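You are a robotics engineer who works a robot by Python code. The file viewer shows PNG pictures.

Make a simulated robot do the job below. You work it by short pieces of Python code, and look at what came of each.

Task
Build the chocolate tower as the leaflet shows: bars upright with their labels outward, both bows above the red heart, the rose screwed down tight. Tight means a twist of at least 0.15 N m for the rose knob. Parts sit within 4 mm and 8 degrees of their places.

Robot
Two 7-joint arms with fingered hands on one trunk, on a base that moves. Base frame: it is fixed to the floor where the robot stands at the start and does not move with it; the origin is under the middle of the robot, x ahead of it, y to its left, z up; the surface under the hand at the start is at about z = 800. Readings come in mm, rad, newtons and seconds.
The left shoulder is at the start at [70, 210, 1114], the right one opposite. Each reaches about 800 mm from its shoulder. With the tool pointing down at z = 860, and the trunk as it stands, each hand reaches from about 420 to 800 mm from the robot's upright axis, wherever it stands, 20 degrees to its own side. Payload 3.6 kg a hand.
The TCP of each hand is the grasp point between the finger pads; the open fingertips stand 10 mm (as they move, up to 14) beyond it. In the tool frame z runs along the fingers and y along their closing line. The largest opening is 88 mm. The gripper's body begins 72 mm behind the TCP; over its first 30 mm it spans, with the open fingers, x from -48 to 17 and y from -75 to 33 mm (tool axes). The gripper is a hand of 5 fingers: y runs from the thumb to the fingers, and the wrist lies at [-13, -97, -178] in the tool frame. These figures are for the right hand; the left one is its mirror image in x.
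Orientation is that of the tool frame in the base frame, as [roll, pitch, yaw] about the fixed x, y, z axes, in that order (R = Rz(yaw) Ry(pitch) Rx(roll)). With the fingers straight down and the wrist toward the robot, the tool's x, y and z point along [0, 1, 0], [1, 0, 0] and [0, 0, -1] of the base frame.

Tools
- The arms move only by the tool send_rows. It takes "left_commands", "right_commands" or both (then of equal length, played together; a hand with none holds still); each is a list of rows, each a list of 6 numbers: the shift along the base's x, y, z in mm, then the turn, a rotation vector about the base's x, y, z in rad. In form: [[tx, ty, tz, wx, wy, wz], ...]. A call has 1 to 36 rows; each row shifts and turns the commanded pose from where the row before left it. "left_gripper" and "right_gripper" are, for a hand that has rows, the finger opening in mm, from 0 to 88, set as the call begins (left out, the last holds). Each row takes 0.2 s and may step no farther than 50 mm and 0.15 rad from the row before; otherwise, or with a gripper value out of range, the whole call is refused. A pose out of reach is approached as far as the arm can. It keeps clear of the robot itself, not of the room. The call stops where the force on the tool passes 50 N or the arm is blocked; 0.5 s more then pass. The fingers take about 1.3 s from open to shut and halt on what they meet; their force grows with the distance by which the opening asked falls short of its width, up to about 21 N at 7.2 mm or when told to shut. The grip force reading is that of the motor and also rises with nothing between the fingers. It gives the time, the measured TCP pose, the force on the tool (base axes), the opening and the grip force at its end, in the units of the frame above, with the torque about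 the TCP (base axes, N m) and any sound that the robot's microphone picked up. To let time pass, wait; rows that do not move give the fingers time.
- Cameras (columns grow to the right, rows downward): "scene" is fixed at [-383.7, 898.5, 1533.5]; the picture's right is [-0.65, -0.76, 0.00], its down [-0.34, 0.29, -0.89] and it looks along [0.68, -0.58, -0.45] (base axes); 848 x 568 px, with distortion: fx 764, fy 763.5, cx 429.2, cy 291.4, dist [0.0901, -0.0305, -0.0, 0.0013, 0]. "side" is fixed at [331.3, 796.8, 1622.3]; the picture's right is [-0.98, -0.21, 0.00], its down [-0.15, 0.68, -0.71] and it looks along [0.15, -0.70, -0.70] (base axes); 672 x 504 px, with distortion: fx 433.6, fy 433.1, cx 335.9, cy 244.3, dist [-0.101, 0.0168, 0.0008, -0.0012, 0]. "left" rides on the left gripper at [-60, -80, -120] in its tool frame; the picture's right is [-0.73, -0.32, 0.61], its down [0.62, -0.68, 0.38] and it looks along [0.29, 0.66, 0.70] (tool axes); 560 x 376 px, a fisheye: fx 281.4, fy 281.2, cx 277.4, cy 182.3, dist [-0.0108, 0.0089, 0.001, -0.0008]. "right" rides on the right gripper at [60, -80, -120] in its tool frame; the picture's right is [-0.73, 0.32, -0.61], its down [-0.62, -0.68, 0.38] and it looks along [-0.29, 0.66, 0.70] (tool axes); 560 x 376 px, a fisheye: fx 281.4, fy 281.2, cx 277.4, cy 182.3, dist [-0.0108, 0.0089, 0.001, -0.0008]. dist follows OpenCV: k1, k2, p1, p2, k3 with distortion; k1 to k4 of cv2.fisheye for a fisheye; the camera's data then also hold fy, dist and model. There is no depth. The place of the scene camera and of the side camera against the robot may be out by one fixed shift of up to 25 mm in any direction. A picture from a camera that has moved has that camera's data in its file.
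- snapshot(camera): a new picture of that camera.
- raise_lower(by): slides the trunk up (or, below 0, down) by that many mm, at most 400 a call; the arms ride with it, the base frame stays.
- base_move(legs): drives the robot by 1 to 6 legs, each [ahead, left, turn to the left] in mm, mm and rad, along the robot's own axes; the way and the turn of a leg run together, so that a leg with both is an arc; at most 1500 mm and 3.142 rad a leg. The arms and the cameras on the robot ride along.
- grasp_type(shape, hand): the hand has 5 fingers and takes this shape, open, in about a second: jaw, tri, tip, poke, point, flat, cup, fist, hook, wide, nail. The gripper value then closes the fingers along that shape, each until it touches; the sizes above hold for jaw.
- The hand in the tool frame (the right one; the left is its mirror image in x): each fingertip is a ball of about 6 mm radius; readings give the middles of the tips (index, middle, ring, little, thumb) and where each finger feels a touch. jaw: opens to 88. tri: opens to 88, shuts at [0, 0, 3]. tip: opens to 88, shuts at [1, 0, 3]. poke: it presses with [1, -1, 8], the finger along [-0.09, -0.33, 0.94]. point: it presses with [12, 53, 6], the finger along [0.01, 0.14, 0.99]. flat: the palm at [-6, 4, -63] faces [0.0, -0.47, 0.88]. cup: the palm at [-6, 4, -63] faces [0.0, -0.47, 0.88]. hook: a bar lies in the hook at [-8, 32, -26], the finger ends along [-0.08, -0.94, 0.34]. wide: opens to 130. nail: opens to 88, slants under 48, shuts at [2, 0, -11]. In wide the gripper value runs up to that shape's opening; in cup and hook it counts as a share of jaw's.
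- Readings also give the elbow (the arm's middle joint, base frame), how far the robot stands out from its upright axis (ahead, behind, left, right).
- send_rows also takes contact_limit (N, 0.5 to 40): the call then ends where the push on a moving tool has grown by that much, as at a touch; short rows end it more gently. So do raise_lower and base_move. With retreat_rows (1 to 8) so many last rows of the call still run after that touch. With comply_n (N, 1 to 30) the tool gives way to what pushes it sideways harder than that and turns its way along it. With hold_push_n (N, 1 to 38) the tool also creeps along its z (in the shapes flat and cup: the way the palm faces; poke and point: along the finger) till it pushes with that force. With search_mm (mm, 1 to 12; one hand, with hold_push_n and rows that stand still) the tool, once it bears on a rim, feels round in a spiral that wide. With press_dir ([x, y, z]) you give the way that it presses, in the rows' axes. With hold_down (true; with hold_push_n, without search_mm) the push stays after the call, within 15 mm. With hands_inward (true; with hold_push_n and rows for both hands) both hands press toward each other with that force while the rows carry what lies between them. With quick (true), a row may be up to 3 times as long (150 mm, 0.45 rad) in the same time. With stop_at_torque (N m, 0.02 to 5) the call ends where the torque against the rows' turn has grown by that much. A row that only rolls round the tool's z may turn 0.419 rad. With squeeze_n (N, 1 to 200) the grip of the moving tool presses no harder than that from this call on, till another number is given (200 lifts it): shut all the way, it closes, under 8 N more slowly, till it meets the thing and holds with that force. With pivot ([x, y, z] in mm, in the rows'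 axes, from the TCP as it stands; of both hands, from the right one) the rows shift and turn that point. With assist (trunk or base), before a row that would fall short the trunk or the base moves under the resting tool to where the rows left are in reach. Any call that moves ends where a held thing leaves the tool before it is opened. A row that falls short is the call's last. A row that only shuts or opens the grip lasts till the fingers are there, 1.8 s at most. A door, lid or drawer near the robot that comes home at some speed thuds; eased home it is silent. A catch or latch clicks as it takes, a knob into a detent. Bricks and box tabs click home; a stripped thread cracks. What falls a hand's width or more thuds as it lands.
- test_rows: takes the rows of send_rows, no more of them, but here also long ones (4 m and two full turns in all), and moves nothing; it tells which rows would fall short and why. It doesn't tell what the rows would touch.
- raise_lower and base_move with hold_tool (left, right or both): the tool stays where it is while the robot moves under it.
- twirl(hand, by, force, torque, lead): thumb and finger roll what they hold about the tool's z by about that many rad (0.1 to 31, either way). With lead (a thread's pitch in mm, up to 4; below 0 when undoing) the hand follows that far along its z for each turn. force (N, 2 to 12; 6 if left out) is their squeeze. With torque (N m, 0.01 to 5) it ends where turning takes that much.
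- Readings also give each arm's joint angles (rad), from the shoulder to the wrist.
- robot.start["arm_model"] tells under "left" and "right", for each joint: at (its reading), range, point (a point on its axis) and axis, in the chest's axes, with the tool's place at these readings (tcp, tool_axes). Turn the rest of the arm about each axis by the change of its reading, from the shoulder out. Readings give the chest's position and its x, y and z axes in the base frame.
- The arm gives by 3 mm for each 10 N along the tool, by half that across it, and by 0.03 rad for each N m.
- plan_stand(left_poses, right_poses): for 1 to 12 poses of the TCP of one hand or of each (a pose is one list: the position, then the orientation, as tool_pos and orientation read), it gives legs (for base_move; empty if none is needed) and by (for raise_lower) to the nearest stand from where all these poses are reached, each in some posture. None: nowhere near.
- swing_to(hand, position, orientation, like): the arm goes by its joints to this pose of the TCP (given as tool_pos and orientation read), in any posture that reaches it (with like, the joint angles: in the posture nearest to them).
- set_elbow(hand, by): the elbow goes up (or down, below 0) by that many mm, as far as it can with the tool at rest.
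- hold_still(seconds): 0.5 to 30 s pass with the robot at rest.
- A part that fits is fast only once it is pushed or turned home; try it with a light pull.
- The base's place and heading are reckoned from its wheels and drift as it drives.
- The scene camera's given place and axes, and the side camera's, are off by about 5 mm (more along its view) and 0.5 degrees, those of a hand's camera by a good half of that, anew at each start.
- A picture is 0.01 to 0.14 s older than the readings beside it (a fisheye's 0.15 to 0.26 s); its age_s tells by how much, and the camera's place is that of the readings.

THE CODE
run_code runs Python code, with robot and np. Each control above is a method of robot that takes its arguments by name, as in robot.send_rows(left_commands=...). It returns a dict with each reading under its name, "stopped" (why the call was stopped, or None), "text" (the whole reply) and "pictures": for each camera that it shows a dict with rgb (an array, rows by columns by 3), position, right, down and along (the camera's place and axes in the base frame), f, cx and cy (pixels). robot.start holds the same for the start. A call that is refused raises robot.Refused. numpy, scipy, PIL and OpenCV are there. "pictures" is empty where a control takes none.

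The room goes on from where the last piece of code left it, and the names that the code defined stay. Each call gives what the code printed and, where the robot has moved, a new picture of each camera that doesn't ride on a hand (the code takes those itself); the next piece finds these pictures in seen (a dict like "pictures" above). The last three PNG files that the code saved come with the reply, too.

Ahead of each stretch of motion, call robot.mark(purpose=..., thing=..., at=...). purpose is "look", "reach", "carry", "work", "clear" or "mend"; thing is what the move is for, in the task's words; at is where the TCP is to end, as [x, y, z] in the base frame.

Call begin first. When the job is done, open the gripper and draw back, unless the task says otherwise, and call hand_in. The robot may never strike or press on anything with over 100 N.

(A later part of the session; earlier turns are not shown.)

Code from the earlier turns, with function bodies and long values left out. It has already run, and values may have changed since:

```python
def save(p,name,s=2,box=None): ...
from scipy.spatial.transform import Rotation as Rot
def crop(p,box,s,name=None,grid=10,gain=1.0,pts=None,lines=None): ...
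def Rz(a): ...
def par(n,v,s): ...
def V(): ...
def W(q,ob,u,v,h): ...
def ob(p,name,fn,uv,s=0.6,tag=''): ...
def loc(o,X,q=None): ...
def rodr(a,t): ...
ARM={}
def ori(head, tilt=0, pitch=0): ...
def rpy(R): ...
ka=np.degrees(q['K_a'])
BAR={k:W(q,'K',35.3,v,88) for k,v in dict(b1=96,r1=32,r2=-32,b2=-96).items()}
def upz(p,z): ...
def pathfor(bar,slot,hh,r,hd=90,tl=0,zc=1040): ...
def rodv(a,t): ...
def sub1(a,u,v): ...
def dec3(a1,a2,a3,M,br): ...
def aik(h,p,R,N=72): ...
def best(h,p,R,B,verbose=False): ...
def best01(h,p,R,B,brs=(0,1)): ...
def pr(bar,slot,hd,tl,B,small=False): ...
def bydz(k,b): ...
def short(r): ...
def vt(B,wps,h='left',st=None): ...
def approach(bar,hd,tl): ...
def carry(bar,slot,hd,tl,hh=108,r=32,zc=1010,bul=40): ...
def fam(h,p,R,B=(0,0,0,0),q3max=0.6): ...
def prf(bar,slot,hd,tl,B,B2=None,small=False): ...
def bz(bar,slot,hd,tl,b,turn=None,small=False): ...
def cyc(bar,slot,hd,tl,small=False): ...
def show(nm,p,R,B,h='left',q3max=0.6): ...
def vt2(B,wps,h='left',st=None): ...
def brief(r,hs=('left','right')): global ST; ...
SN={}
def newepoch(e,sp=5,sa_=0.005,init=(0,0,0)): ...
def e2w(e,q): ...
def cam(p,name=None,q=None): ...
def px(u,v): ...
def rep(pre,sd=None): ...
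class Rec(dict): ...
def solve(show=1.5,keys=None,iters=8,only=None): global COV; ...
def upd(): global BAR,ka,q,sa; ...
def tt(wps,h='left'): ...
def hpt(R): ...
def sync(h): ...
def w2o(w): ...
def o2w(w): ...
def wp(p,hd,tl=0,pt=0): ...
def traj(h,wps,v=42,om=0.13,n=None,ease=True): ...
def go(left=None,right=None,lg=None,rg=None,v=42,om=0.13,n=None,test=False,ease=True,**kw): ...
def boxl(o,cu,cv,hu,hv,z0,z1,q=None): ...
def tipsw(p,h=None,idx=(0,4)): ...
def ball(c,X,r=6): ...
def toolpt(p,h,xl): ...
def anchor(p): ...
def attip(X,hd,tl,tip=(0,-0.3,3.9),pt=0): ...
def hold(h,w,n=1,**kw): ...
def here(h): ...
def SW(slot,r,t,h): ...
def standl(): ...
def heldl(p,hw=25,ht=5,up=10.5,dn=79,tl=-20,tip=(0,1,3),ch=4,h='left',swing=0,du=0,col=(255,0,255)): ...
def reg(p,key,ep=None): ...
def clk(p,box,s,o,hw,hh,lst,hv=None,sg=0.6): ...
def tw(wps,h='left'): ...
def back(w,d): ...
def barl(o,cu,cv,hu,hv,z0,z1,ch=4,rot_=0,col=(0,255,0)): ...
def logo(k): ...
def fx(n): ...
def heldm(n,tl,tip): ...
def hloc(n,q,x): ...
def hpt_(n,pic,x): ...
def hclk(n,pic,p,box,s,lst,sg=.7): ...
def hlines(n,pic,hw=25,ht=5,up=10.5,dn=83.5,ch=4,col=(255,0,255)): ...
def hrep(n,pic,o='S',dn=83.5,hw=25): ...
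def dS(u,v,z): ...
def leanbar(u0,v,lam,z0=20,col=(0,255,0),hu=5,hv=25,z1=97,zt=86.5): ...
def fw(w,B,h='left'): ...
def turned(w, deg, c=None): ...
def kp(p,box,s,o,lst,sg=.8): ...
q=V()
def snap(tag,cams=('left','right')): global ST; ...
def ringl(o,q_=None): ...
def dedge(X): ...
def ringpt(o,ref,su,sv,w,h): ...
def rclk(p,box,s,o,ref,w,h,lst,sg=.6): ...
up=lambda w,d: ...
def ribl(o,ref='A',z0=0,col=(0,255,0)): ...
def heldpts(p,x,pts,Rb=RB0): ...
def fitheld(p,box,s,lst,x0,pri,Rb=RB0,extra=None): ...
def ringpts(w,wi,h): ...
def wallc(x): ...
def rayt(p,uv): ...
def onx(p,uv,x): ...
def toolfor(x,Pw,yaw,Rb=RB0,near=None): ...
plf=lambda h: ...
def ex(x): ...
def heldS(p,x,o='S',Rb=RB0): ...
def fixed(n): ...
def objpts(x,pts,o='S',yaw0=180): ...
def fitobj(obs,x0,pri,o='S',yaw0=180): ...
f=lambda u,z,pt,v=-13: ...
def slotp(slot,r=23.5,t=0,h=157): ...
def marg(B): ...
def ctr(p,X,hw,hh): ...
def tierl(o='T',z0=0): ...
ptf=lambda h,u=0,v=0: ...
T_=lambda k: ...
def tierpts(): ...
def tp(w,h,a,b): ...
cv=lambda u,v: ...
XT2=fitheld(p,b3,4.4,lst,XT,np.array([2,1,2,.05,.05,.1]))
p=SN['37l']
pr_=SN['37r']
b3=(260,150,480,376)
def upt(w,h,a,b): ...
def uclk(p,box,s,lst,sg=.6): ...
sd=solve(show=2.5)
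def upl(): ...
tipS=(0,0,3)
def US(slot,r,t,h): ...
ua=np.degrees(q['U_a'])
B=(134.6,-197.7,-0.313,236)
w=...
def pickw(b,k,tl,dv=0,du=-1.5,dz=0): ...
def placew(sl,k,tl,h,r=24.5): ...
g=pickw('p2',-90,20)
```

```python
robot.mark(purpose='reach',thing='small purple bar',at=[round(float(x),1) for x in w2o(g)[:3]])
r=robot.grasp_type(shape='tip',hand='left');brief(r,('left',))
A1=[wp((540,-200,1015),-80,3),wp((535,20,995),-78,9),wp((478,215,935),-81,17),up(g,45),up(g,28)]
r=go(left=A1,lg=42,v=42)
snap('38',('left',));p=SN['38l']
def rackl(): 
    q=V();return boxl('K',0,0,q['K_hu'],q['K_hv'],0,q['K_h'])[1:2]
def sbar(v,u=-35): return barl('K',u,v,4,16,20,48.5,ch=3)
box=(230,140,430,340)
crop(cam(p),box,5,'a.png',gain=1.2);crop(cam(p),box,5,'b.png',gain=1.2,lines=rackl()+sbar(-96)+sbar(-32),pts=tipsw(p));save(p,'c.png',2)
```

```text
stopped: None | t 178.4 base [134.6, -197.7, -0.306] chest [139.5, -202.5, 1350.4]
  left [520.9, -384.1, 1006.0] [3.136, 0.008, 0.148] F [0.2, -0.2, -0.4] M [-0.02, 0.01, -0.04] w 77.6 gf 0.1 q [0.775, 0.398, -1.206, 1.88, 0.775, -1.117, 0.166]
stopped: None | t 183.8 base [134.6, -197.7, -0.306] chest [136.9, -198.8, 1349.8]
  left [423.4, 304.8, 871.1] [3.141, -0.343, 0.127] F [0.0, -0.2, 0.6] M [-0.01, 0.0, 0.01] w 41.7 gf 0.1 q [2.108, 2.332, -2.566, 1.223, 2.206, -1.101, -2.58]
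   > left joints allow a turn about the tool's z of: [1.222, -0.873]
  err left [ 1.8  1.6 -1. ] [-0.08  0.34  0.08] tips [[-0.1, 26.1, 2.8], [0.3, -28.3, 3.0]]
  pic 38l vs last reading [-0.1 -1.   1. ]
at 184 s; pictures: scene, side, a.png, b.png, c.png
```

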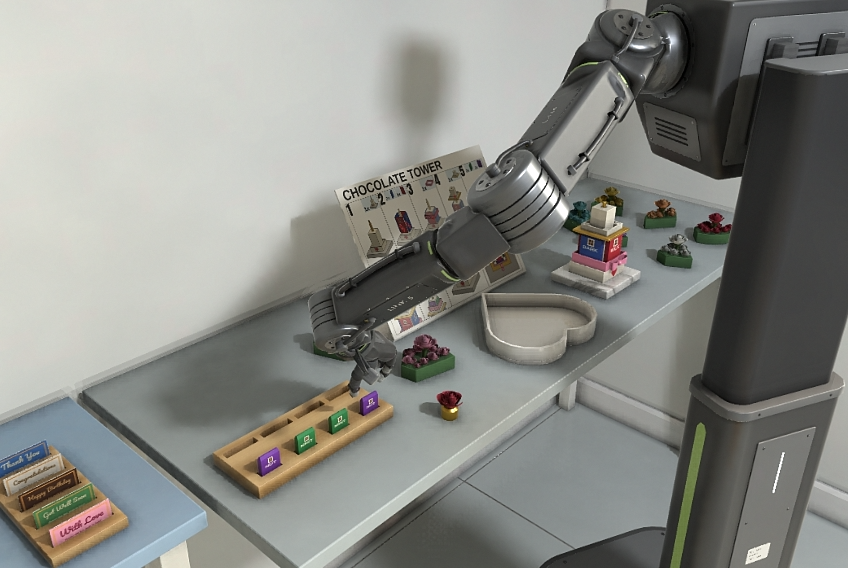

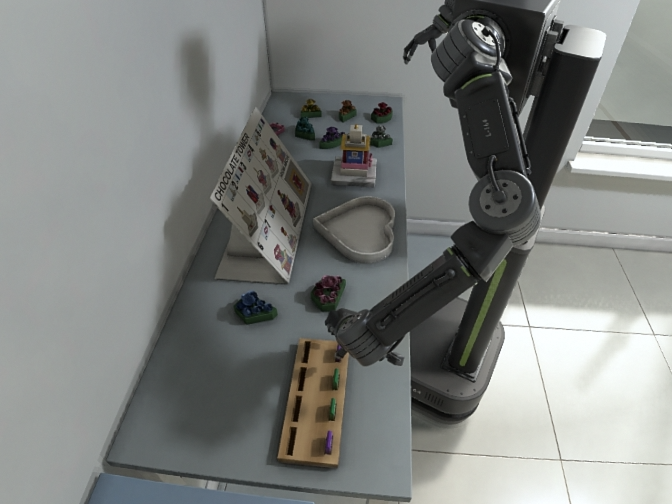

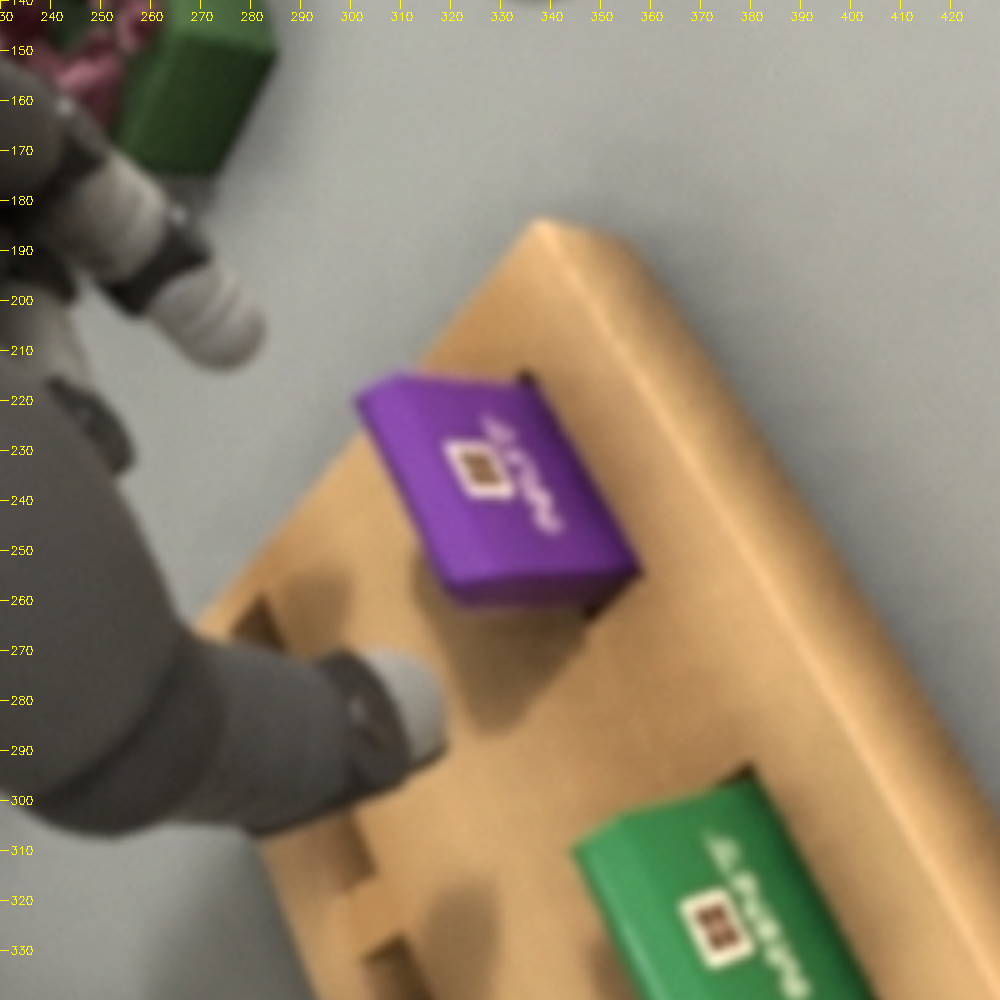

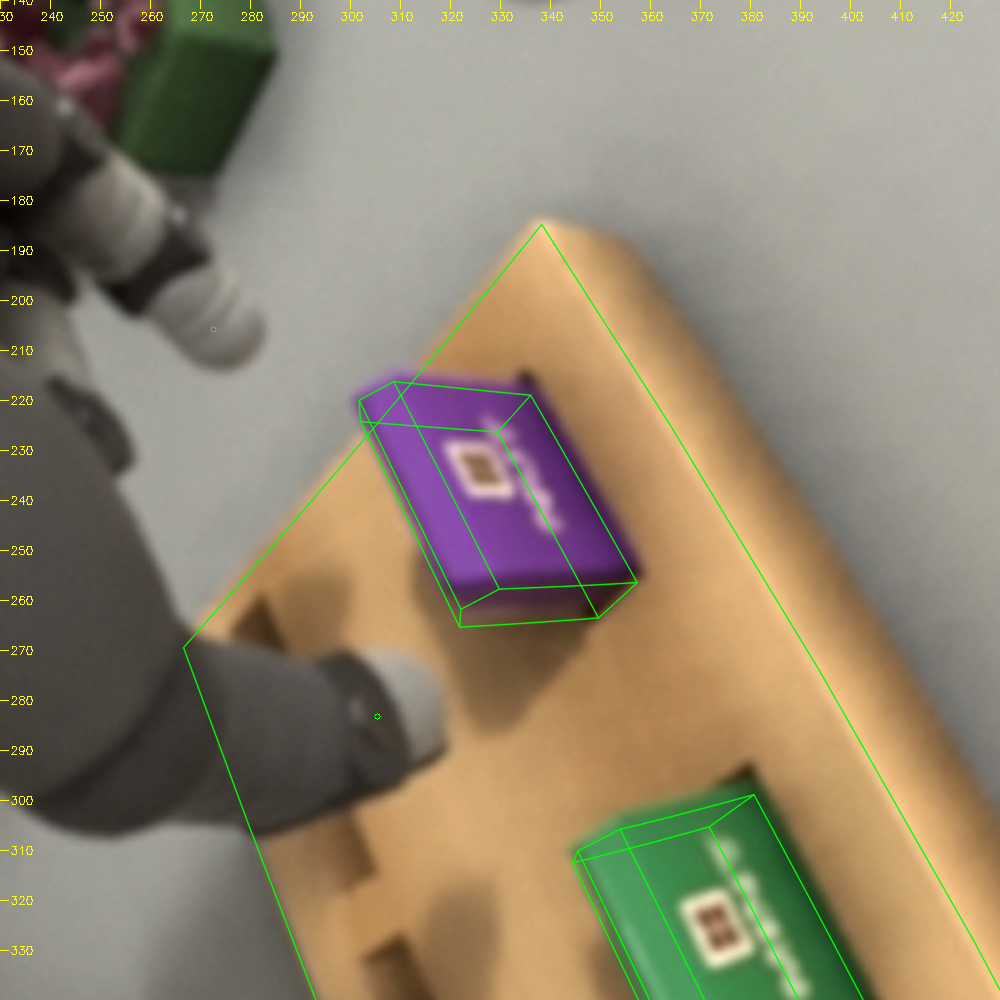

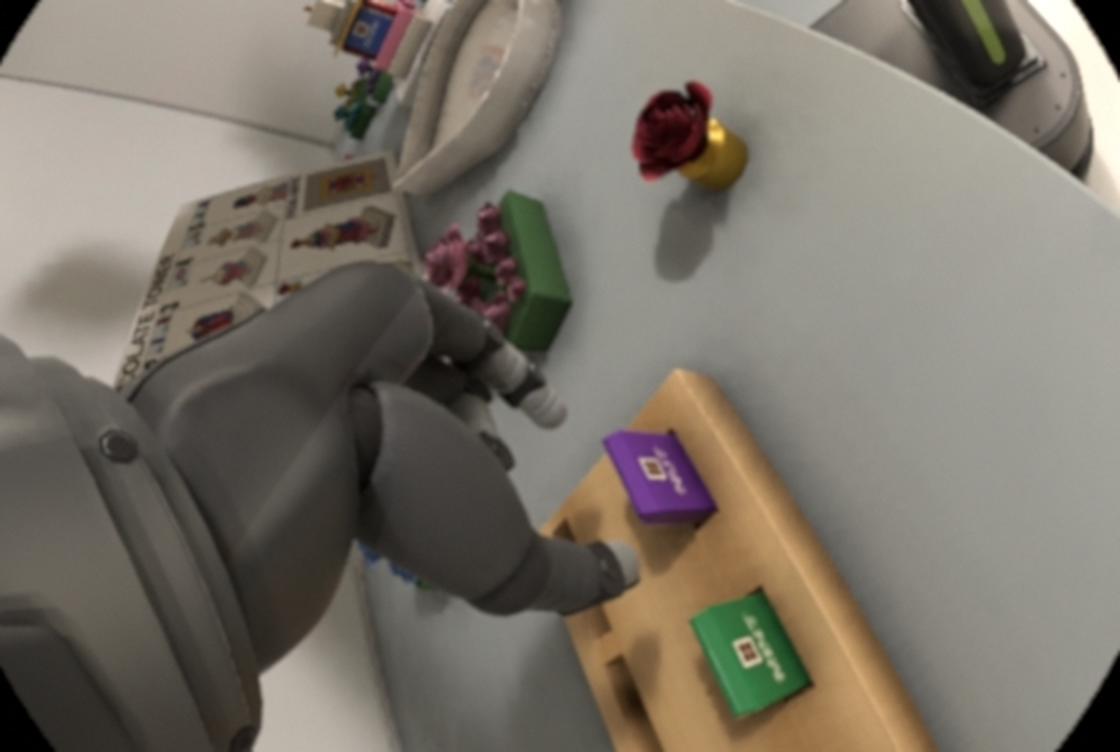

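```python
box=(290,200,370,275)
crop(cam(p),box,12,'a.png',gain=1.3)
box5=(330,280,420,365)
crop(cam(p),box5,11,'b.png',gain=1.3)
box6=(305,30,385,105)
crop(cam(p),box6,12,'c.png',gain=1.3)
```

```text
at 184 s; pictures: a.png, b.png, c.png
```

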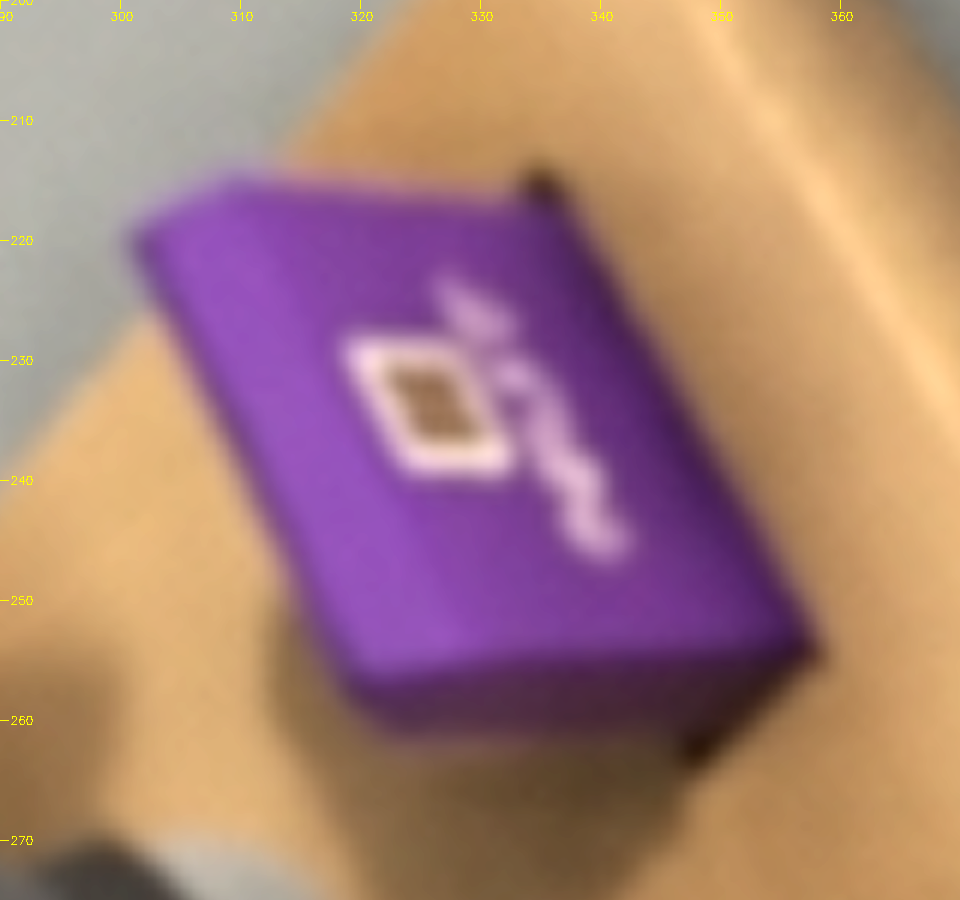

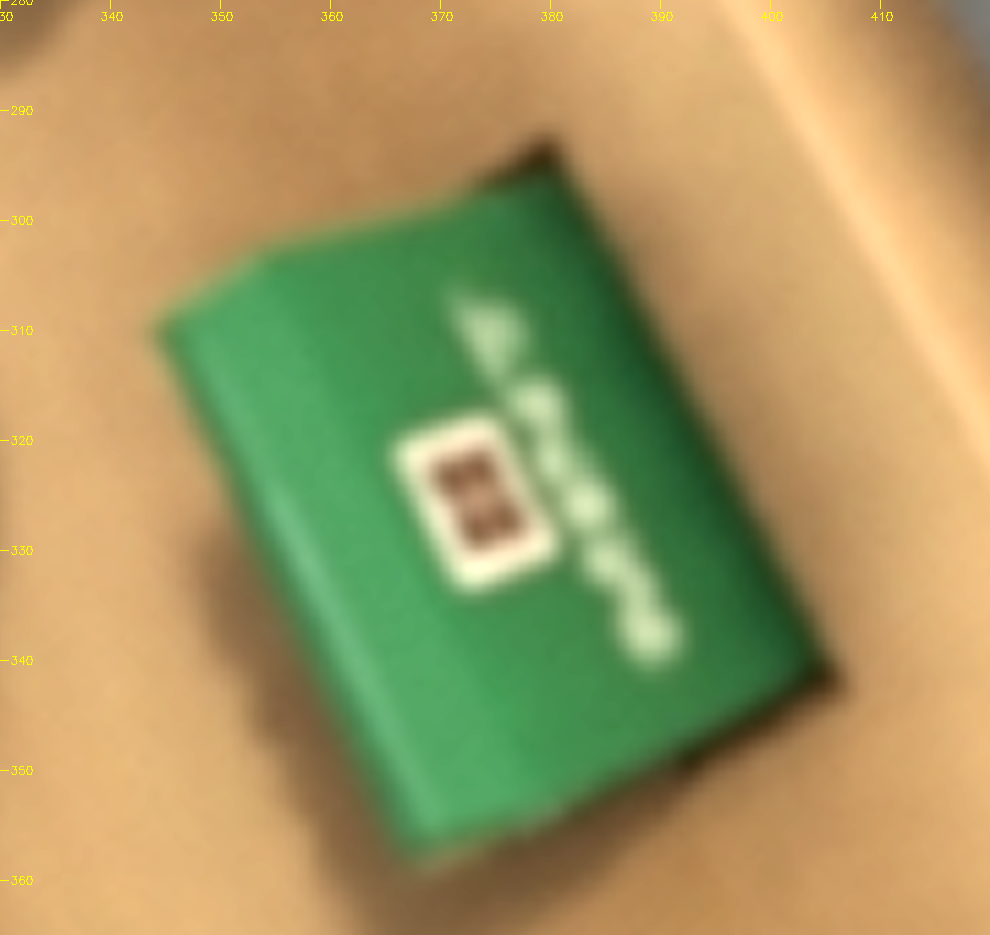

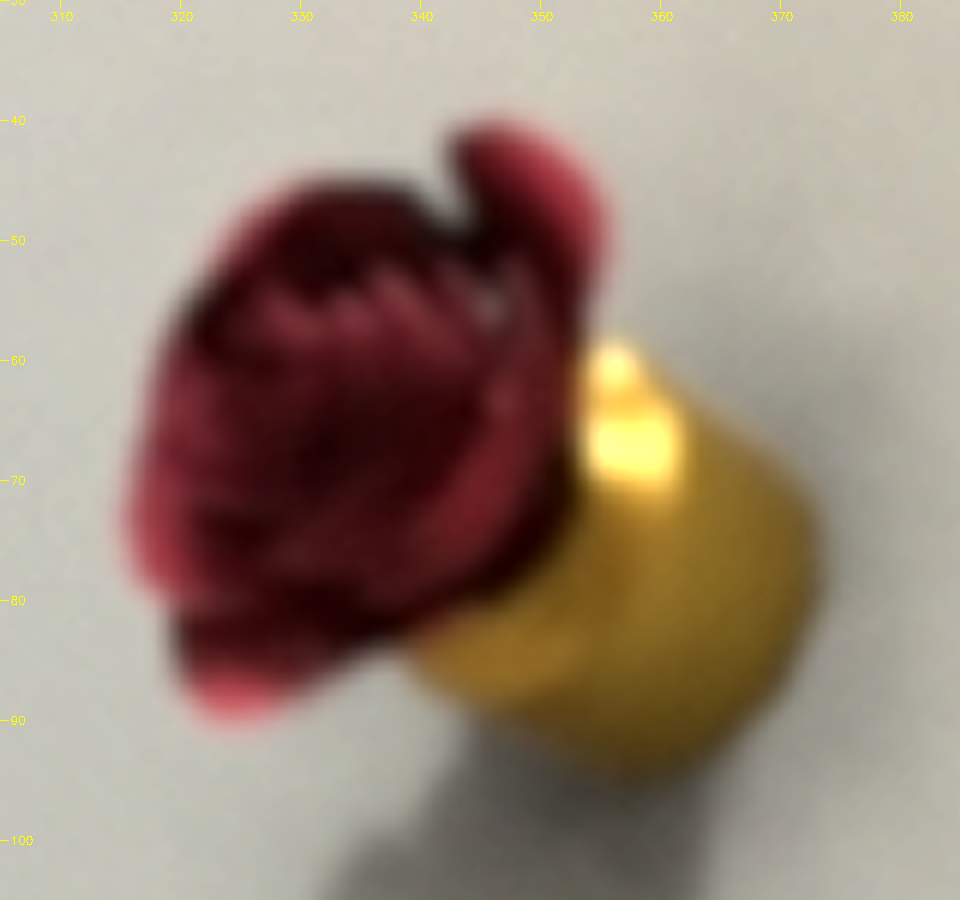

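```python
par('sb_w',15.5,1.5);par('sb_t',4,.4);par('sb_top',48.5,1.5);par('sb_ch',4,1.5);par('sb_tt',1.5,.7)
for b,v in dict(p1=96,g1=32,g2=-32,p2=-96).items(): par(b+'_u',-35,.7);par(b+'_v',v,1.5);par(b+'_l',0,.04)
def sbp(b,sa_,sb_,lev):
    def f(q):
        a=sa_*(q['sb_tt'] if lev=='top' else q['sb_t']);z={'top':q['sb_top'],'ch':q['sb_top']-q['sb_ch'],'base':q['K_h']}[lev]
        return W(q,'K',q[b+'_u']+a+q[b+'_l']*(z-20),q[b+'_v']+sb_*q['sb_w'],z)
    return f
def bclk(p,box,s,b,lst,sg=.7):
    for a,c,lev,u,v in lst: ob(p,p['name'],sbp(b,a,c,lev),(u/s+box[0],v/s+box[1]),sg,f'{b} {a} {c} {lev}')
def sbl(b,col=(0,255,0)):
    q=V();prof=[(-1,'base'),(-1,'ch'),(-1,'top'),(1,'top'),(1,'ch'),(1,'base'),(-1,'base')]
    return [([sbp(b,a,c,l)(q) for a,l in prof],col) for c in(1,-1)]+[([sbp(b,a,c,l)(q) for c in(1,-1)],col) for a,l in prof[:4]]
bclk(p,box,12,'p2',[(1,-1,'top',122,243),(-1,-1,'ch',235,172),(-1,1,'ch',490,655),(-1,1,'top',372,682),(1,1,'ch',392,748),(-1,1,'base',800,645)])
bclk(p,box5,11,'g2',[(1,-1,'top',150,328),(-1,-1,'ch',262,252),(-1,1,'ch',540,828),(1,1,'top',412,868),(-1,-1,'base',553,178),(-1,1,'base',815,660)])
ob(p,'left',lambda q:W(q,'K',-q['K_hu'],-q['K_hv'],q['K_h']),(541/5+230,221/5+140),.8,'K corner')
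sd=solve(show=2);rep(('sb_','p2_','g2_','K_','38','e3'),sd);upd()
box=(230,140,430,376)
crop(cam(p),box,4.2,'b.png',gain=1.2,lines=rackl()+sbl('p2')+sbl('g2'))
```

```text
resid 0r right S pl ph -1 1 [2.8 0.9]
  resid 22l C w None -1 -1 [ 0.8 -2.1]
  resid 28l left S pl ph 1 1 [-0.2  2.2]
  resid 28l left S w ph 1 1 [ 0.5 -2.9]
{'K_x': (452.3, 0.9), 'K_y': (400.0, 0.7), 'K_a': (0.1171, 0.0023), 'K_hu': (54.9, 0.3), 'K_hv': (129.9, 0.4), 'K_h': (19.5, 0.7), 'e3x': (0.5, 0.6), 'e3y': (-0.2, 0.8), 'e3a': (-0.0087, 0.0014), '38l_p0': (0.0, 0.8), '38l_r0': (0.0002, 0.0017), '38l_p1': (0.4, 0.8), '38l_r1': (-0.0002, 0.0017), '38l_p2': (0.1, 0.8), '38l_r2': (-0.0003, 0.0017), 'sb_w': (15.5, 0.2), 'sb_t': (4.0, 0.2), 'sb_top': (48.6, 0.8), 'sb_ch': (4.2, 0.4), 'sb_tt': (1.2, 0.3), 'g2_u': (-35.1, 0.5), 'g2_v': (-33.0, 0.7), 'g2_l': (0.0, 0.022), 'p2_u': (-35.1, 0.5), 'p2_v': (-96.8, 0.7), 'p2_l': (-0.0, 0.022)}
at 184 s; pictures: b.png
```

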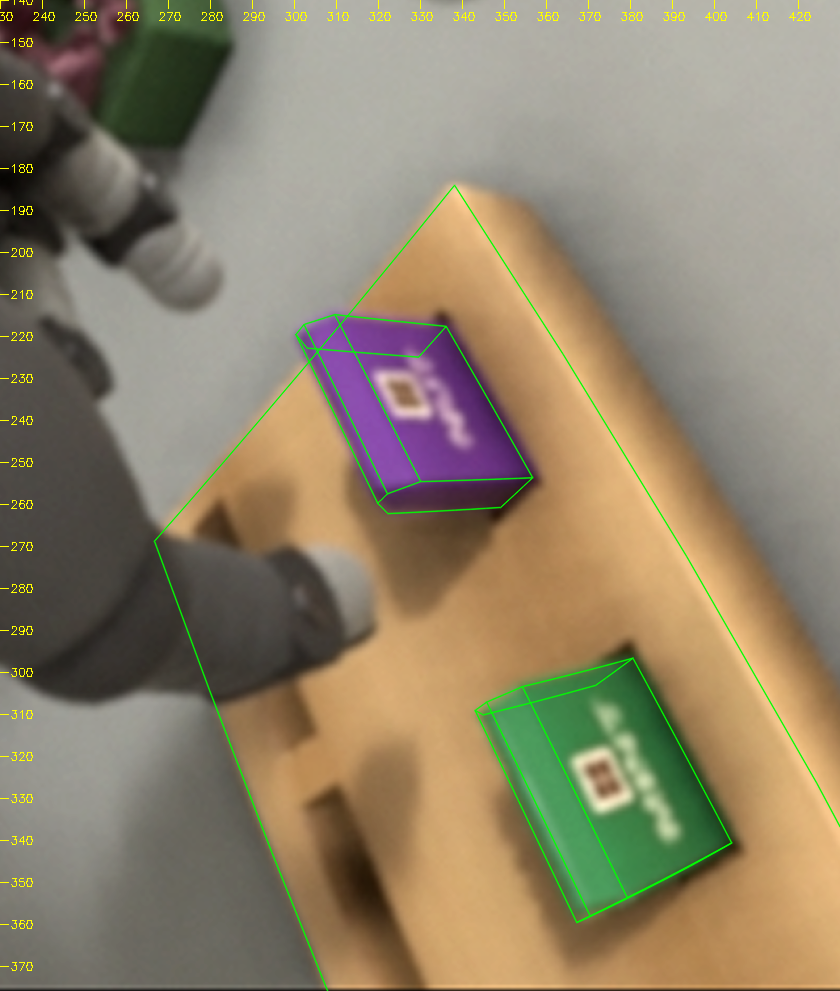

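```python
tipS=(0,-0.6,3)
def pickw(b,k,tl,du=-1.0,z=39):
    q=V();return attip(W(q,'K',q[b+'_u']+q[b+'_l']*(z-20)+du,q[b+'_v'],z),np.degrees(q['K_a'])+k,tl,tipS)
anchor(p);g=pickw('p2',-90,20)
r=go(left=[up(g,16),g],v=8)
r=hold('left',0,squeeze_n=12)
snap('39',('left',));p=SN['39l']
box=(240,170,380,310)
crop(cam(p),box,7,'a.png',gain=1.2,lines=sbl('p2'),pts=tipsw(p))
print(loc('K',tipsw(p)).round(1))
```

```text
anchor shift [ 1.72  1.01  0.07  0.06 -0.28 -0.06]
stopped: None | t 185.4 base [134.6, -197.7, -0.306] chest [137.0, -198.8, 1349.5]
  left [419.8, 302.8, 845.1] [3.141, -0.343, 0.127] F [-0.7, -0.2, 0.5] M [0.01, 0.02, 0.01] w 41.7 gf 0.1 q [2.264, 2.403, -2.567, 1.122, 2.061, -1.169, -2.592]
   > left joints allow a turn about the tool's z of: [1.047, -0.698]
  err left [-2.3  1.2  0.9] [-0.08  0.34  0.06] tips [[-0.1, 26.1, 2.8], [0.3, -28.3, 3.0]]
stopped: None | t 186.6 base [134.6, -197.7, -0.306] chest [137.0, -198.8, 1349.5]
  left [419.5, 303.0, 844.9] [3.141, -0.343, 0.127] F [-0.1, 0.3, 0.0] M [0.01, 0.01, 0.01] w 27.5 gf 12.1 q [2.264, 2.403, -2.569, 1.124, 2.061, -1.168, -2.592]
   > left_mean force: [-0.04, -0.06, 0.24]
   > left_touch: [[0.3, 16.1, 2.8], -, -, -, [0.1, -15.8, 2.1]]
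   > right_mean force: [0.24, -0.17, 0.15]
   > left joints allow a turn about the tool's z of: [1.047, -0.698]
  tips [[0.3, 18.6, 3.5], [0.3, -20.0, 2.2]]
  pic 39l vs last reading [ 1.5 -1.2 -0.5]
[[ -36.7 -115.7   38.9]
 [ -37.2  -77.1   40.1]]
at 187 s; pictures: scene, side, a.png
```

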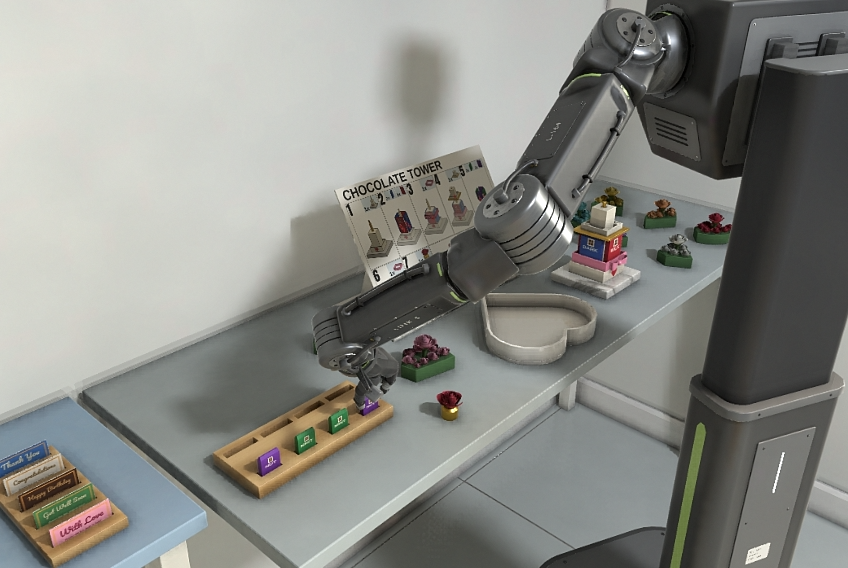

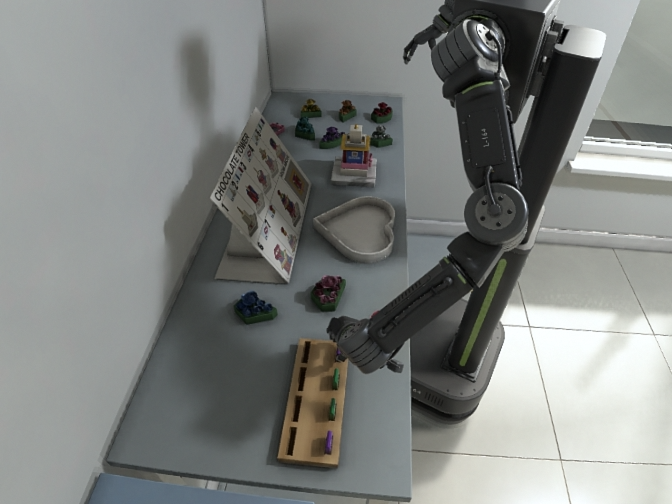

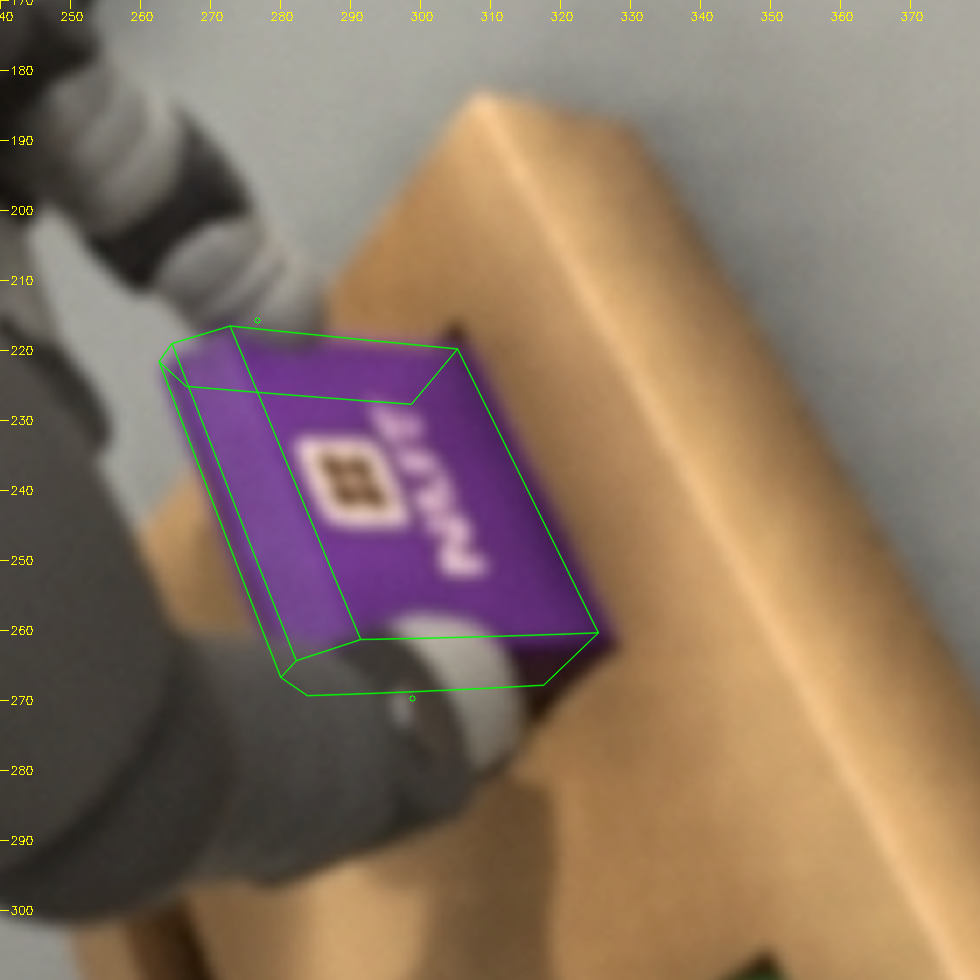

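```python
def placew(sl,k,tl,h,r=24.5,t=0): return attip(US(sl,r,t,h),np.degrees(V()['U_a'])+k,tl,tipS)
robot.mark(purpose='carry',thing='small purple bar',at=[round(float(x),1) for x in w2o(placew('front',-90,20,39))[:3]])
h0=here('left')
r=go(left=[up(h0,26)],v=8)
R1=[up(h0,75),wp((478,215,970),-81,17),wp((535,20,1015),-78,14),wp((510,-230,1030),-80,18),placew('front',-90,20,92,32),placew('front',-90,20,62,28.5)]
r=go(left=R1,v=40)
snap('40');p=SN['40l'];pr_=SN['40r']
box=(230,150,450,350)
crop(cam(p),box,4.6,'a.png',gain=1.1);crop(cam(p),box,4.6,'b.png',gain=1.1,lines=upl());crop(cam(pr_),(70,0,200,110),8,'c.png',gain=1.4)
```

```text
stopped: None | t 188.3 base [134.6, -197.7, -0.306] chest [136.9, -198.9, 1349.6]
  left [421.2, 301.6, 869.1] [-3.14, -0.343, 0.127] F [0.0, 0.2, -0.4] M [-0.03, 0.0, -0.01] w 26.4 gf 12.0 q [2.169, 2.405, -2.496, 1.237, 2.066, -1.162, -2.527]
   > left_touch: [[0.3, 16.4, 2.9], -, -, -, [0.3, -16.2, 1.7]]
   > left joints allow a turn about the tool's z of: [1.222, -0.873]
  err left [-0.9 -0.  -1.1] [0.04 0.36 0.1 ] tips [[0.3, 18.6, 3.5], [0.3, -20.0, 2.2]]
stopped: None | t 194.1 base [134.6, -197.7, -0.306] chest [140.1, -202.9, 1349.6]
  left [489.7, -387.4, 985.3] [3.14, -0.35, 0.131] F [-0.2, -1.6, -0.1] M [0.01, 0.0, -0.02] w 26.8 gf 11.8 q [1.222, 0.293, -1.904, 2.0, 0.34, -1.094, 0.829]
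   > left_touch: [[0.5, 15.0, 2.9], -, -, -, [-1.1, -17.3, 1.8]]
   > left joints allow a turn about the tool's z of: [0.873, -0.349]
  err left [-2.7  0.4 -0.7] [-0.08 -0.06  0.19] tips [[-0.4, 18.2, 2.6], [-1.0, -20.5, 1.6]]
  pic 40l vs last reading [ 1.1 -0.9  1.7]
  pic 40r vs last reading [-0.3  0.4  1. ]
at 194 s; pictures: scene, side, a.png, b.png, c.png
```

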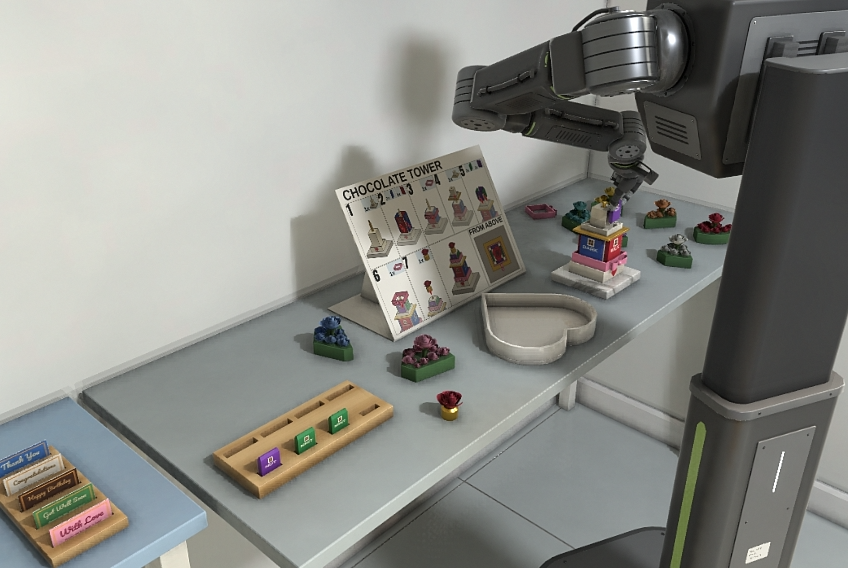

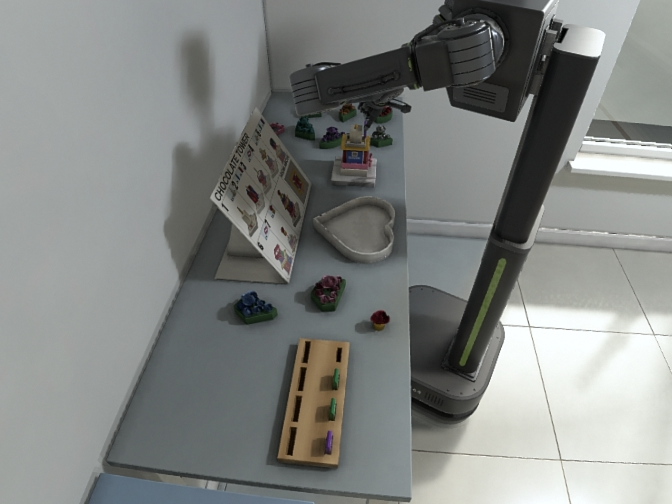

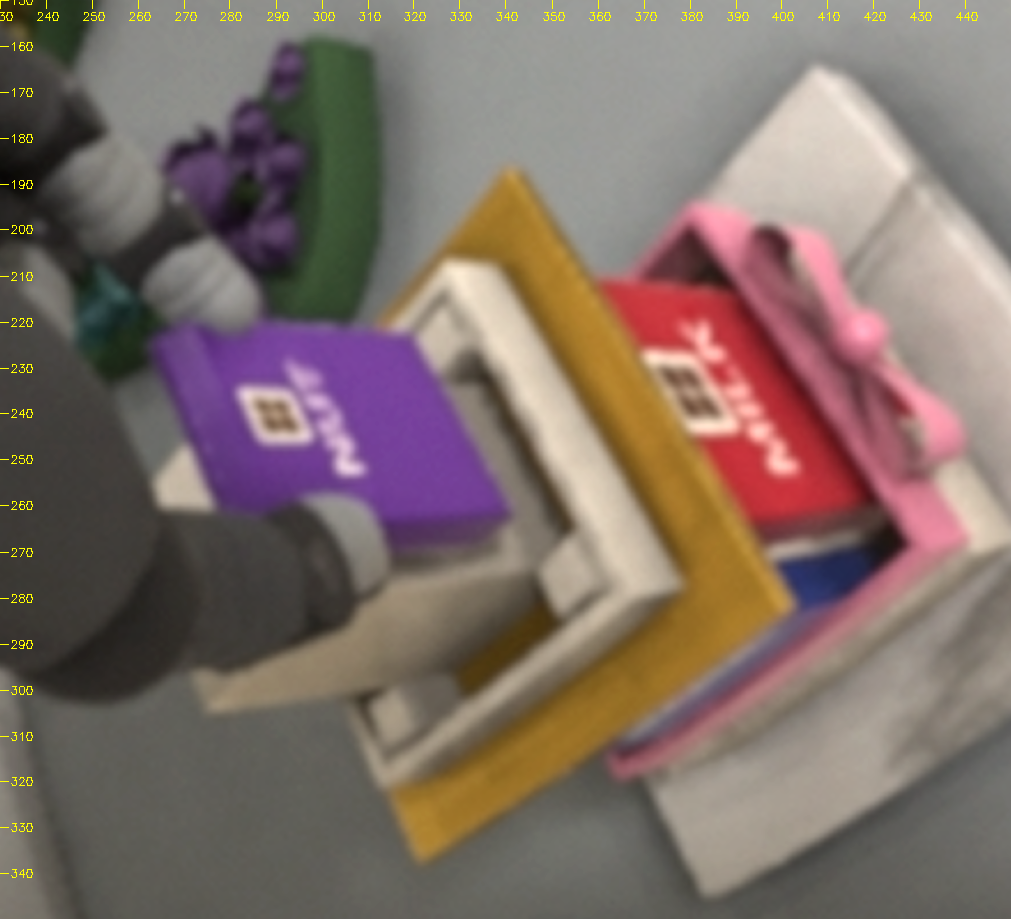

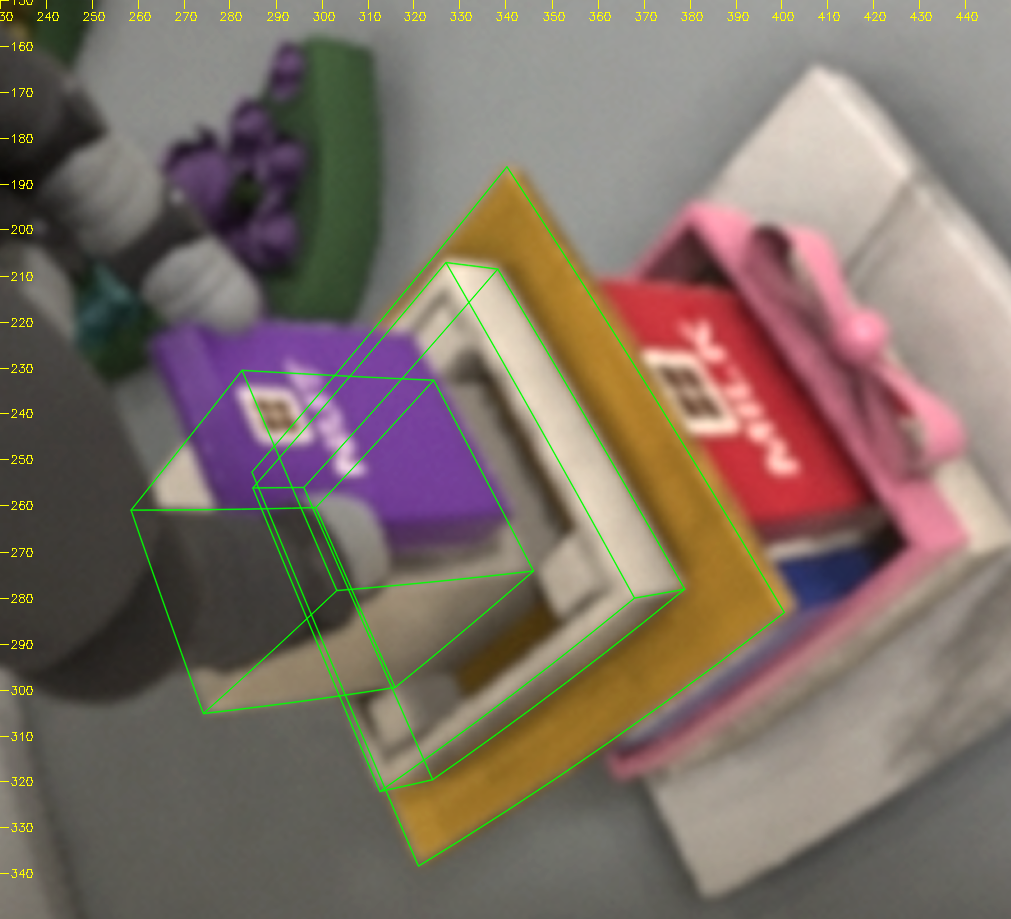

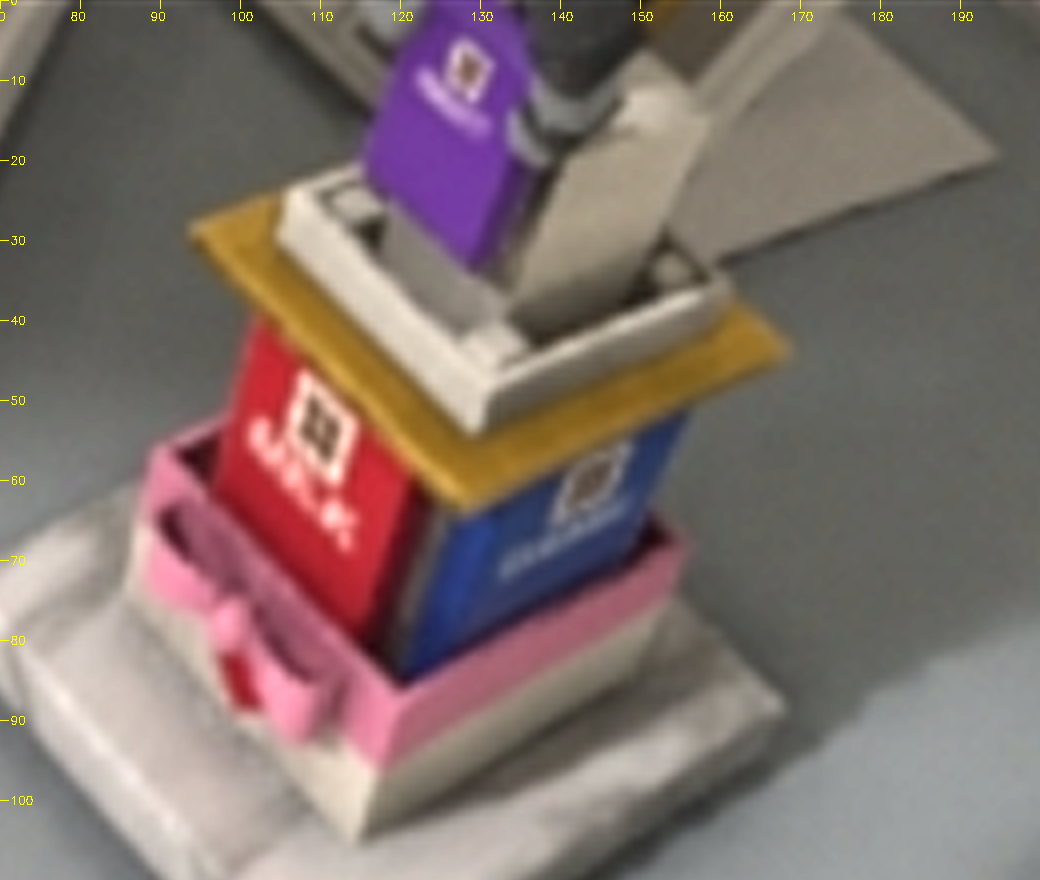

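```python
par('sb_L',42,3)
HS={}
def hbar(n,tl,lab,off=1.3):
    # lab: +1 if the label faces tool +x, else -1
    HS[n]=(rodr([0,1,0],np.radians(-tl)),lab);t0=np.array([0,-.8,2.5])+HS[n][0]@np.array([-lab*off,0,-9.3])
    for i in range(3): par(f'{n}p{i}',t0[i],[1,.6,1][i]);par(f'{n}r{i}',0,[.02,.06,.03][i])
def hbt(n,q,a,c,lev):
    Rb,lab=HS[n];t=q['sb_tt'] if lev=='top' else q['sb_t'];z={'top':0,'ch':q['sb_ch'],'low':q['sb_L']}[lev]
    return np.array([q[f'{n}p{i}'] for i in range(3)])+Rot.from_rotvec([q[f'{n}r{i}'] for i in range(3)]).as_matrix()@Rb@np.array([lab*a*t,c*q['sb_w'],z])
def hbw(n,p,a,c,lev): return toolpt(p,'left',lambda q:hbt(n,q,a,c,lev))
def hbclk(n,p,pc,box,s,lst,sg=.7):
    for a,c,lev,u,v in lst: ob(pc,pc['name'],hbw(n,p,a,c,lev),(u/s+box[0],v/s+box[1]),sg,f'{n} {a} {c} {lev}')
def hbl(n,p,col=(0,255,255)):
    q=V();prof=[(-1,'low'),(-1,'ch'),(-1,'top'),(1,'top'),(1,'ch'),(1,'low'),(-1,'low')]
    return [([hbw(n,p,a,c,l)(q) for a,l in prof],col) for c in(1,-1)]+[([hbw(n,p,a,c,l)(q) for c in(1,-1)],col) for a,l in prof[:6]]
def slotloc(sl,X):
    a={'back':0,'left':90,'front':180,'right':-90}[sl];q=V();return loc('U',X)@Rz(np.radians(a))-[0,0,q['U_z']]
def hbrep(n,p,sl):
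    q=V()
    for lev in('top','low'): print(lev,slotloc(sl,np.array([hbw(n,p,0,c,lev)(q) for c in(1,-1)])).round(1).tolist())
    print('tips',slotloc(sl,tipsw(p)).round(1).tolist())
def hbgoal(n,sl,r,h,t=0,lean=0,near=None):
    # tool pose with the bar's lower end (centre) at r,t,h of the slot, upright, label outward
    q=V();Rb,lab=HS[n];Rh=Rot.from_rotvec([q[f'{n}r{i}'] for i in range(3)]).as_matrix()@Rb
    a={'back':0,'left':90,'front':180,'right':-90}[sl]+np.degrees(q['U_a'])
    Rt=ori(a-90*lab,-lab*lean)@Rh.T;e=hpt(Rt);e[0]+=360*np.round((here('left')[3]-e[0])/360)
    return np.r_[US(sl,r,t,h)-Rt@hbt(n,q,0,0,'low'),e]
hbar('s1',20,-1,1.8)
uclk(p,box,4.6,[('pl','t',-1,-1,512,166),('pl','t',-1,1,794,606),('pl','t',1,1,420,866),('w','wh',-1,-1,450,258),('w','t',-1,1,686,586),('w','wh',1,1,384,787),('c','ch',1,1,205,713),('wi','wh',-1,1,612,590)])
hbclk('s1',p,p,box,4.6,[(1,1,'low',413,336),(1,-1,'low',513,515),(-1,1,'top',151,346),(1,1,'ch',194,322)])
hbclk('s1',p,pr_,(70,0),8,[(1,-1,'low',362,172),(1,1,'low',478,267)])
uclk(pr_,(70,0),8,[('pl','t',-1,1,188,226),('pl','t',-1,-1,459,503),('pl','t',1,-1,797,346),('w','t',-1,-1,472,435)])
sd=solve(show=3);rep(('sb_','s1','40','U_'),sd);upd();hbrep('s1',p,'front')
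crop(cam(p),box,4.6,'b.png',gain=1.1,lines=upl()+hbl('s1',p));crop(cam(pr_),(100,0,170,60),13,'c.png',gain=1.4,lines=upl()+hbl('s1',p))
print(here('left'),hbgoal('s1','front',23,24))
```

```text
{'U_x': (520.3, 0.7), 'U_y': (-387.0, 0.6), 'U_a': (0.1185, 0.0034), 'U_z': (119.0, 0.7), 'sb_w': (15.6, 0.2), 'sb_t': (3.9, 0.2), 'sb_top': (48.5, 0.8), 'sb_ch': (4.1, 0.4), 'sb_tt': (1.3, 0.3), '40l_p0': (0.8, 0.6), '40l_r0': (0.0, 0.0017), '40l_p1': (-0.1, 0.6), '40l_r1': (0.0002, 0.0017), '40l_p2': (0.1, 0.7), '40l_r2': (0.0001, 0.0017), '40r_p0': (0.1, 0.8), '40r_r0': (0.0004, 0.0016), '40r_p1': (-0.1, 0.8), '40r_r1': (-0.0, 0.0016), '40r_p2': (-0.2, 0.9), '40r_r2': (-0.0, 0.0017), 'sb_L': (42.7, 0.8), 's1p0': (5.9, 0.5), 's1r0': (-0.0, 0.0148), 's1p1': (-1.5, 0.5), 's1r1': (0.0, 0.0193), 's1p2': (-4.6, 0.7), 's1r2': (-0.0, 0.0159)}
top [[25.7, 15.2, 72.1], [26.4, -16.0, 71.8]]
low [[25.1, 15.7, 29.5], [25.8, -15.5, 29.1]]
tips [[29.5, 19.3, 63.1], [30.4, -19.4, 63.7]]
[ 491.45590209 -391.07456142  986.00485034  -83.19498518   20.
    0.        ] [ 4.93584156e+02 -3.91513494e+02  9.81871302e+02 -8.46503680e+01
  1.93239498e+01  6.30115043e-01]
at 194 s; pictures: b.png, c.png
```

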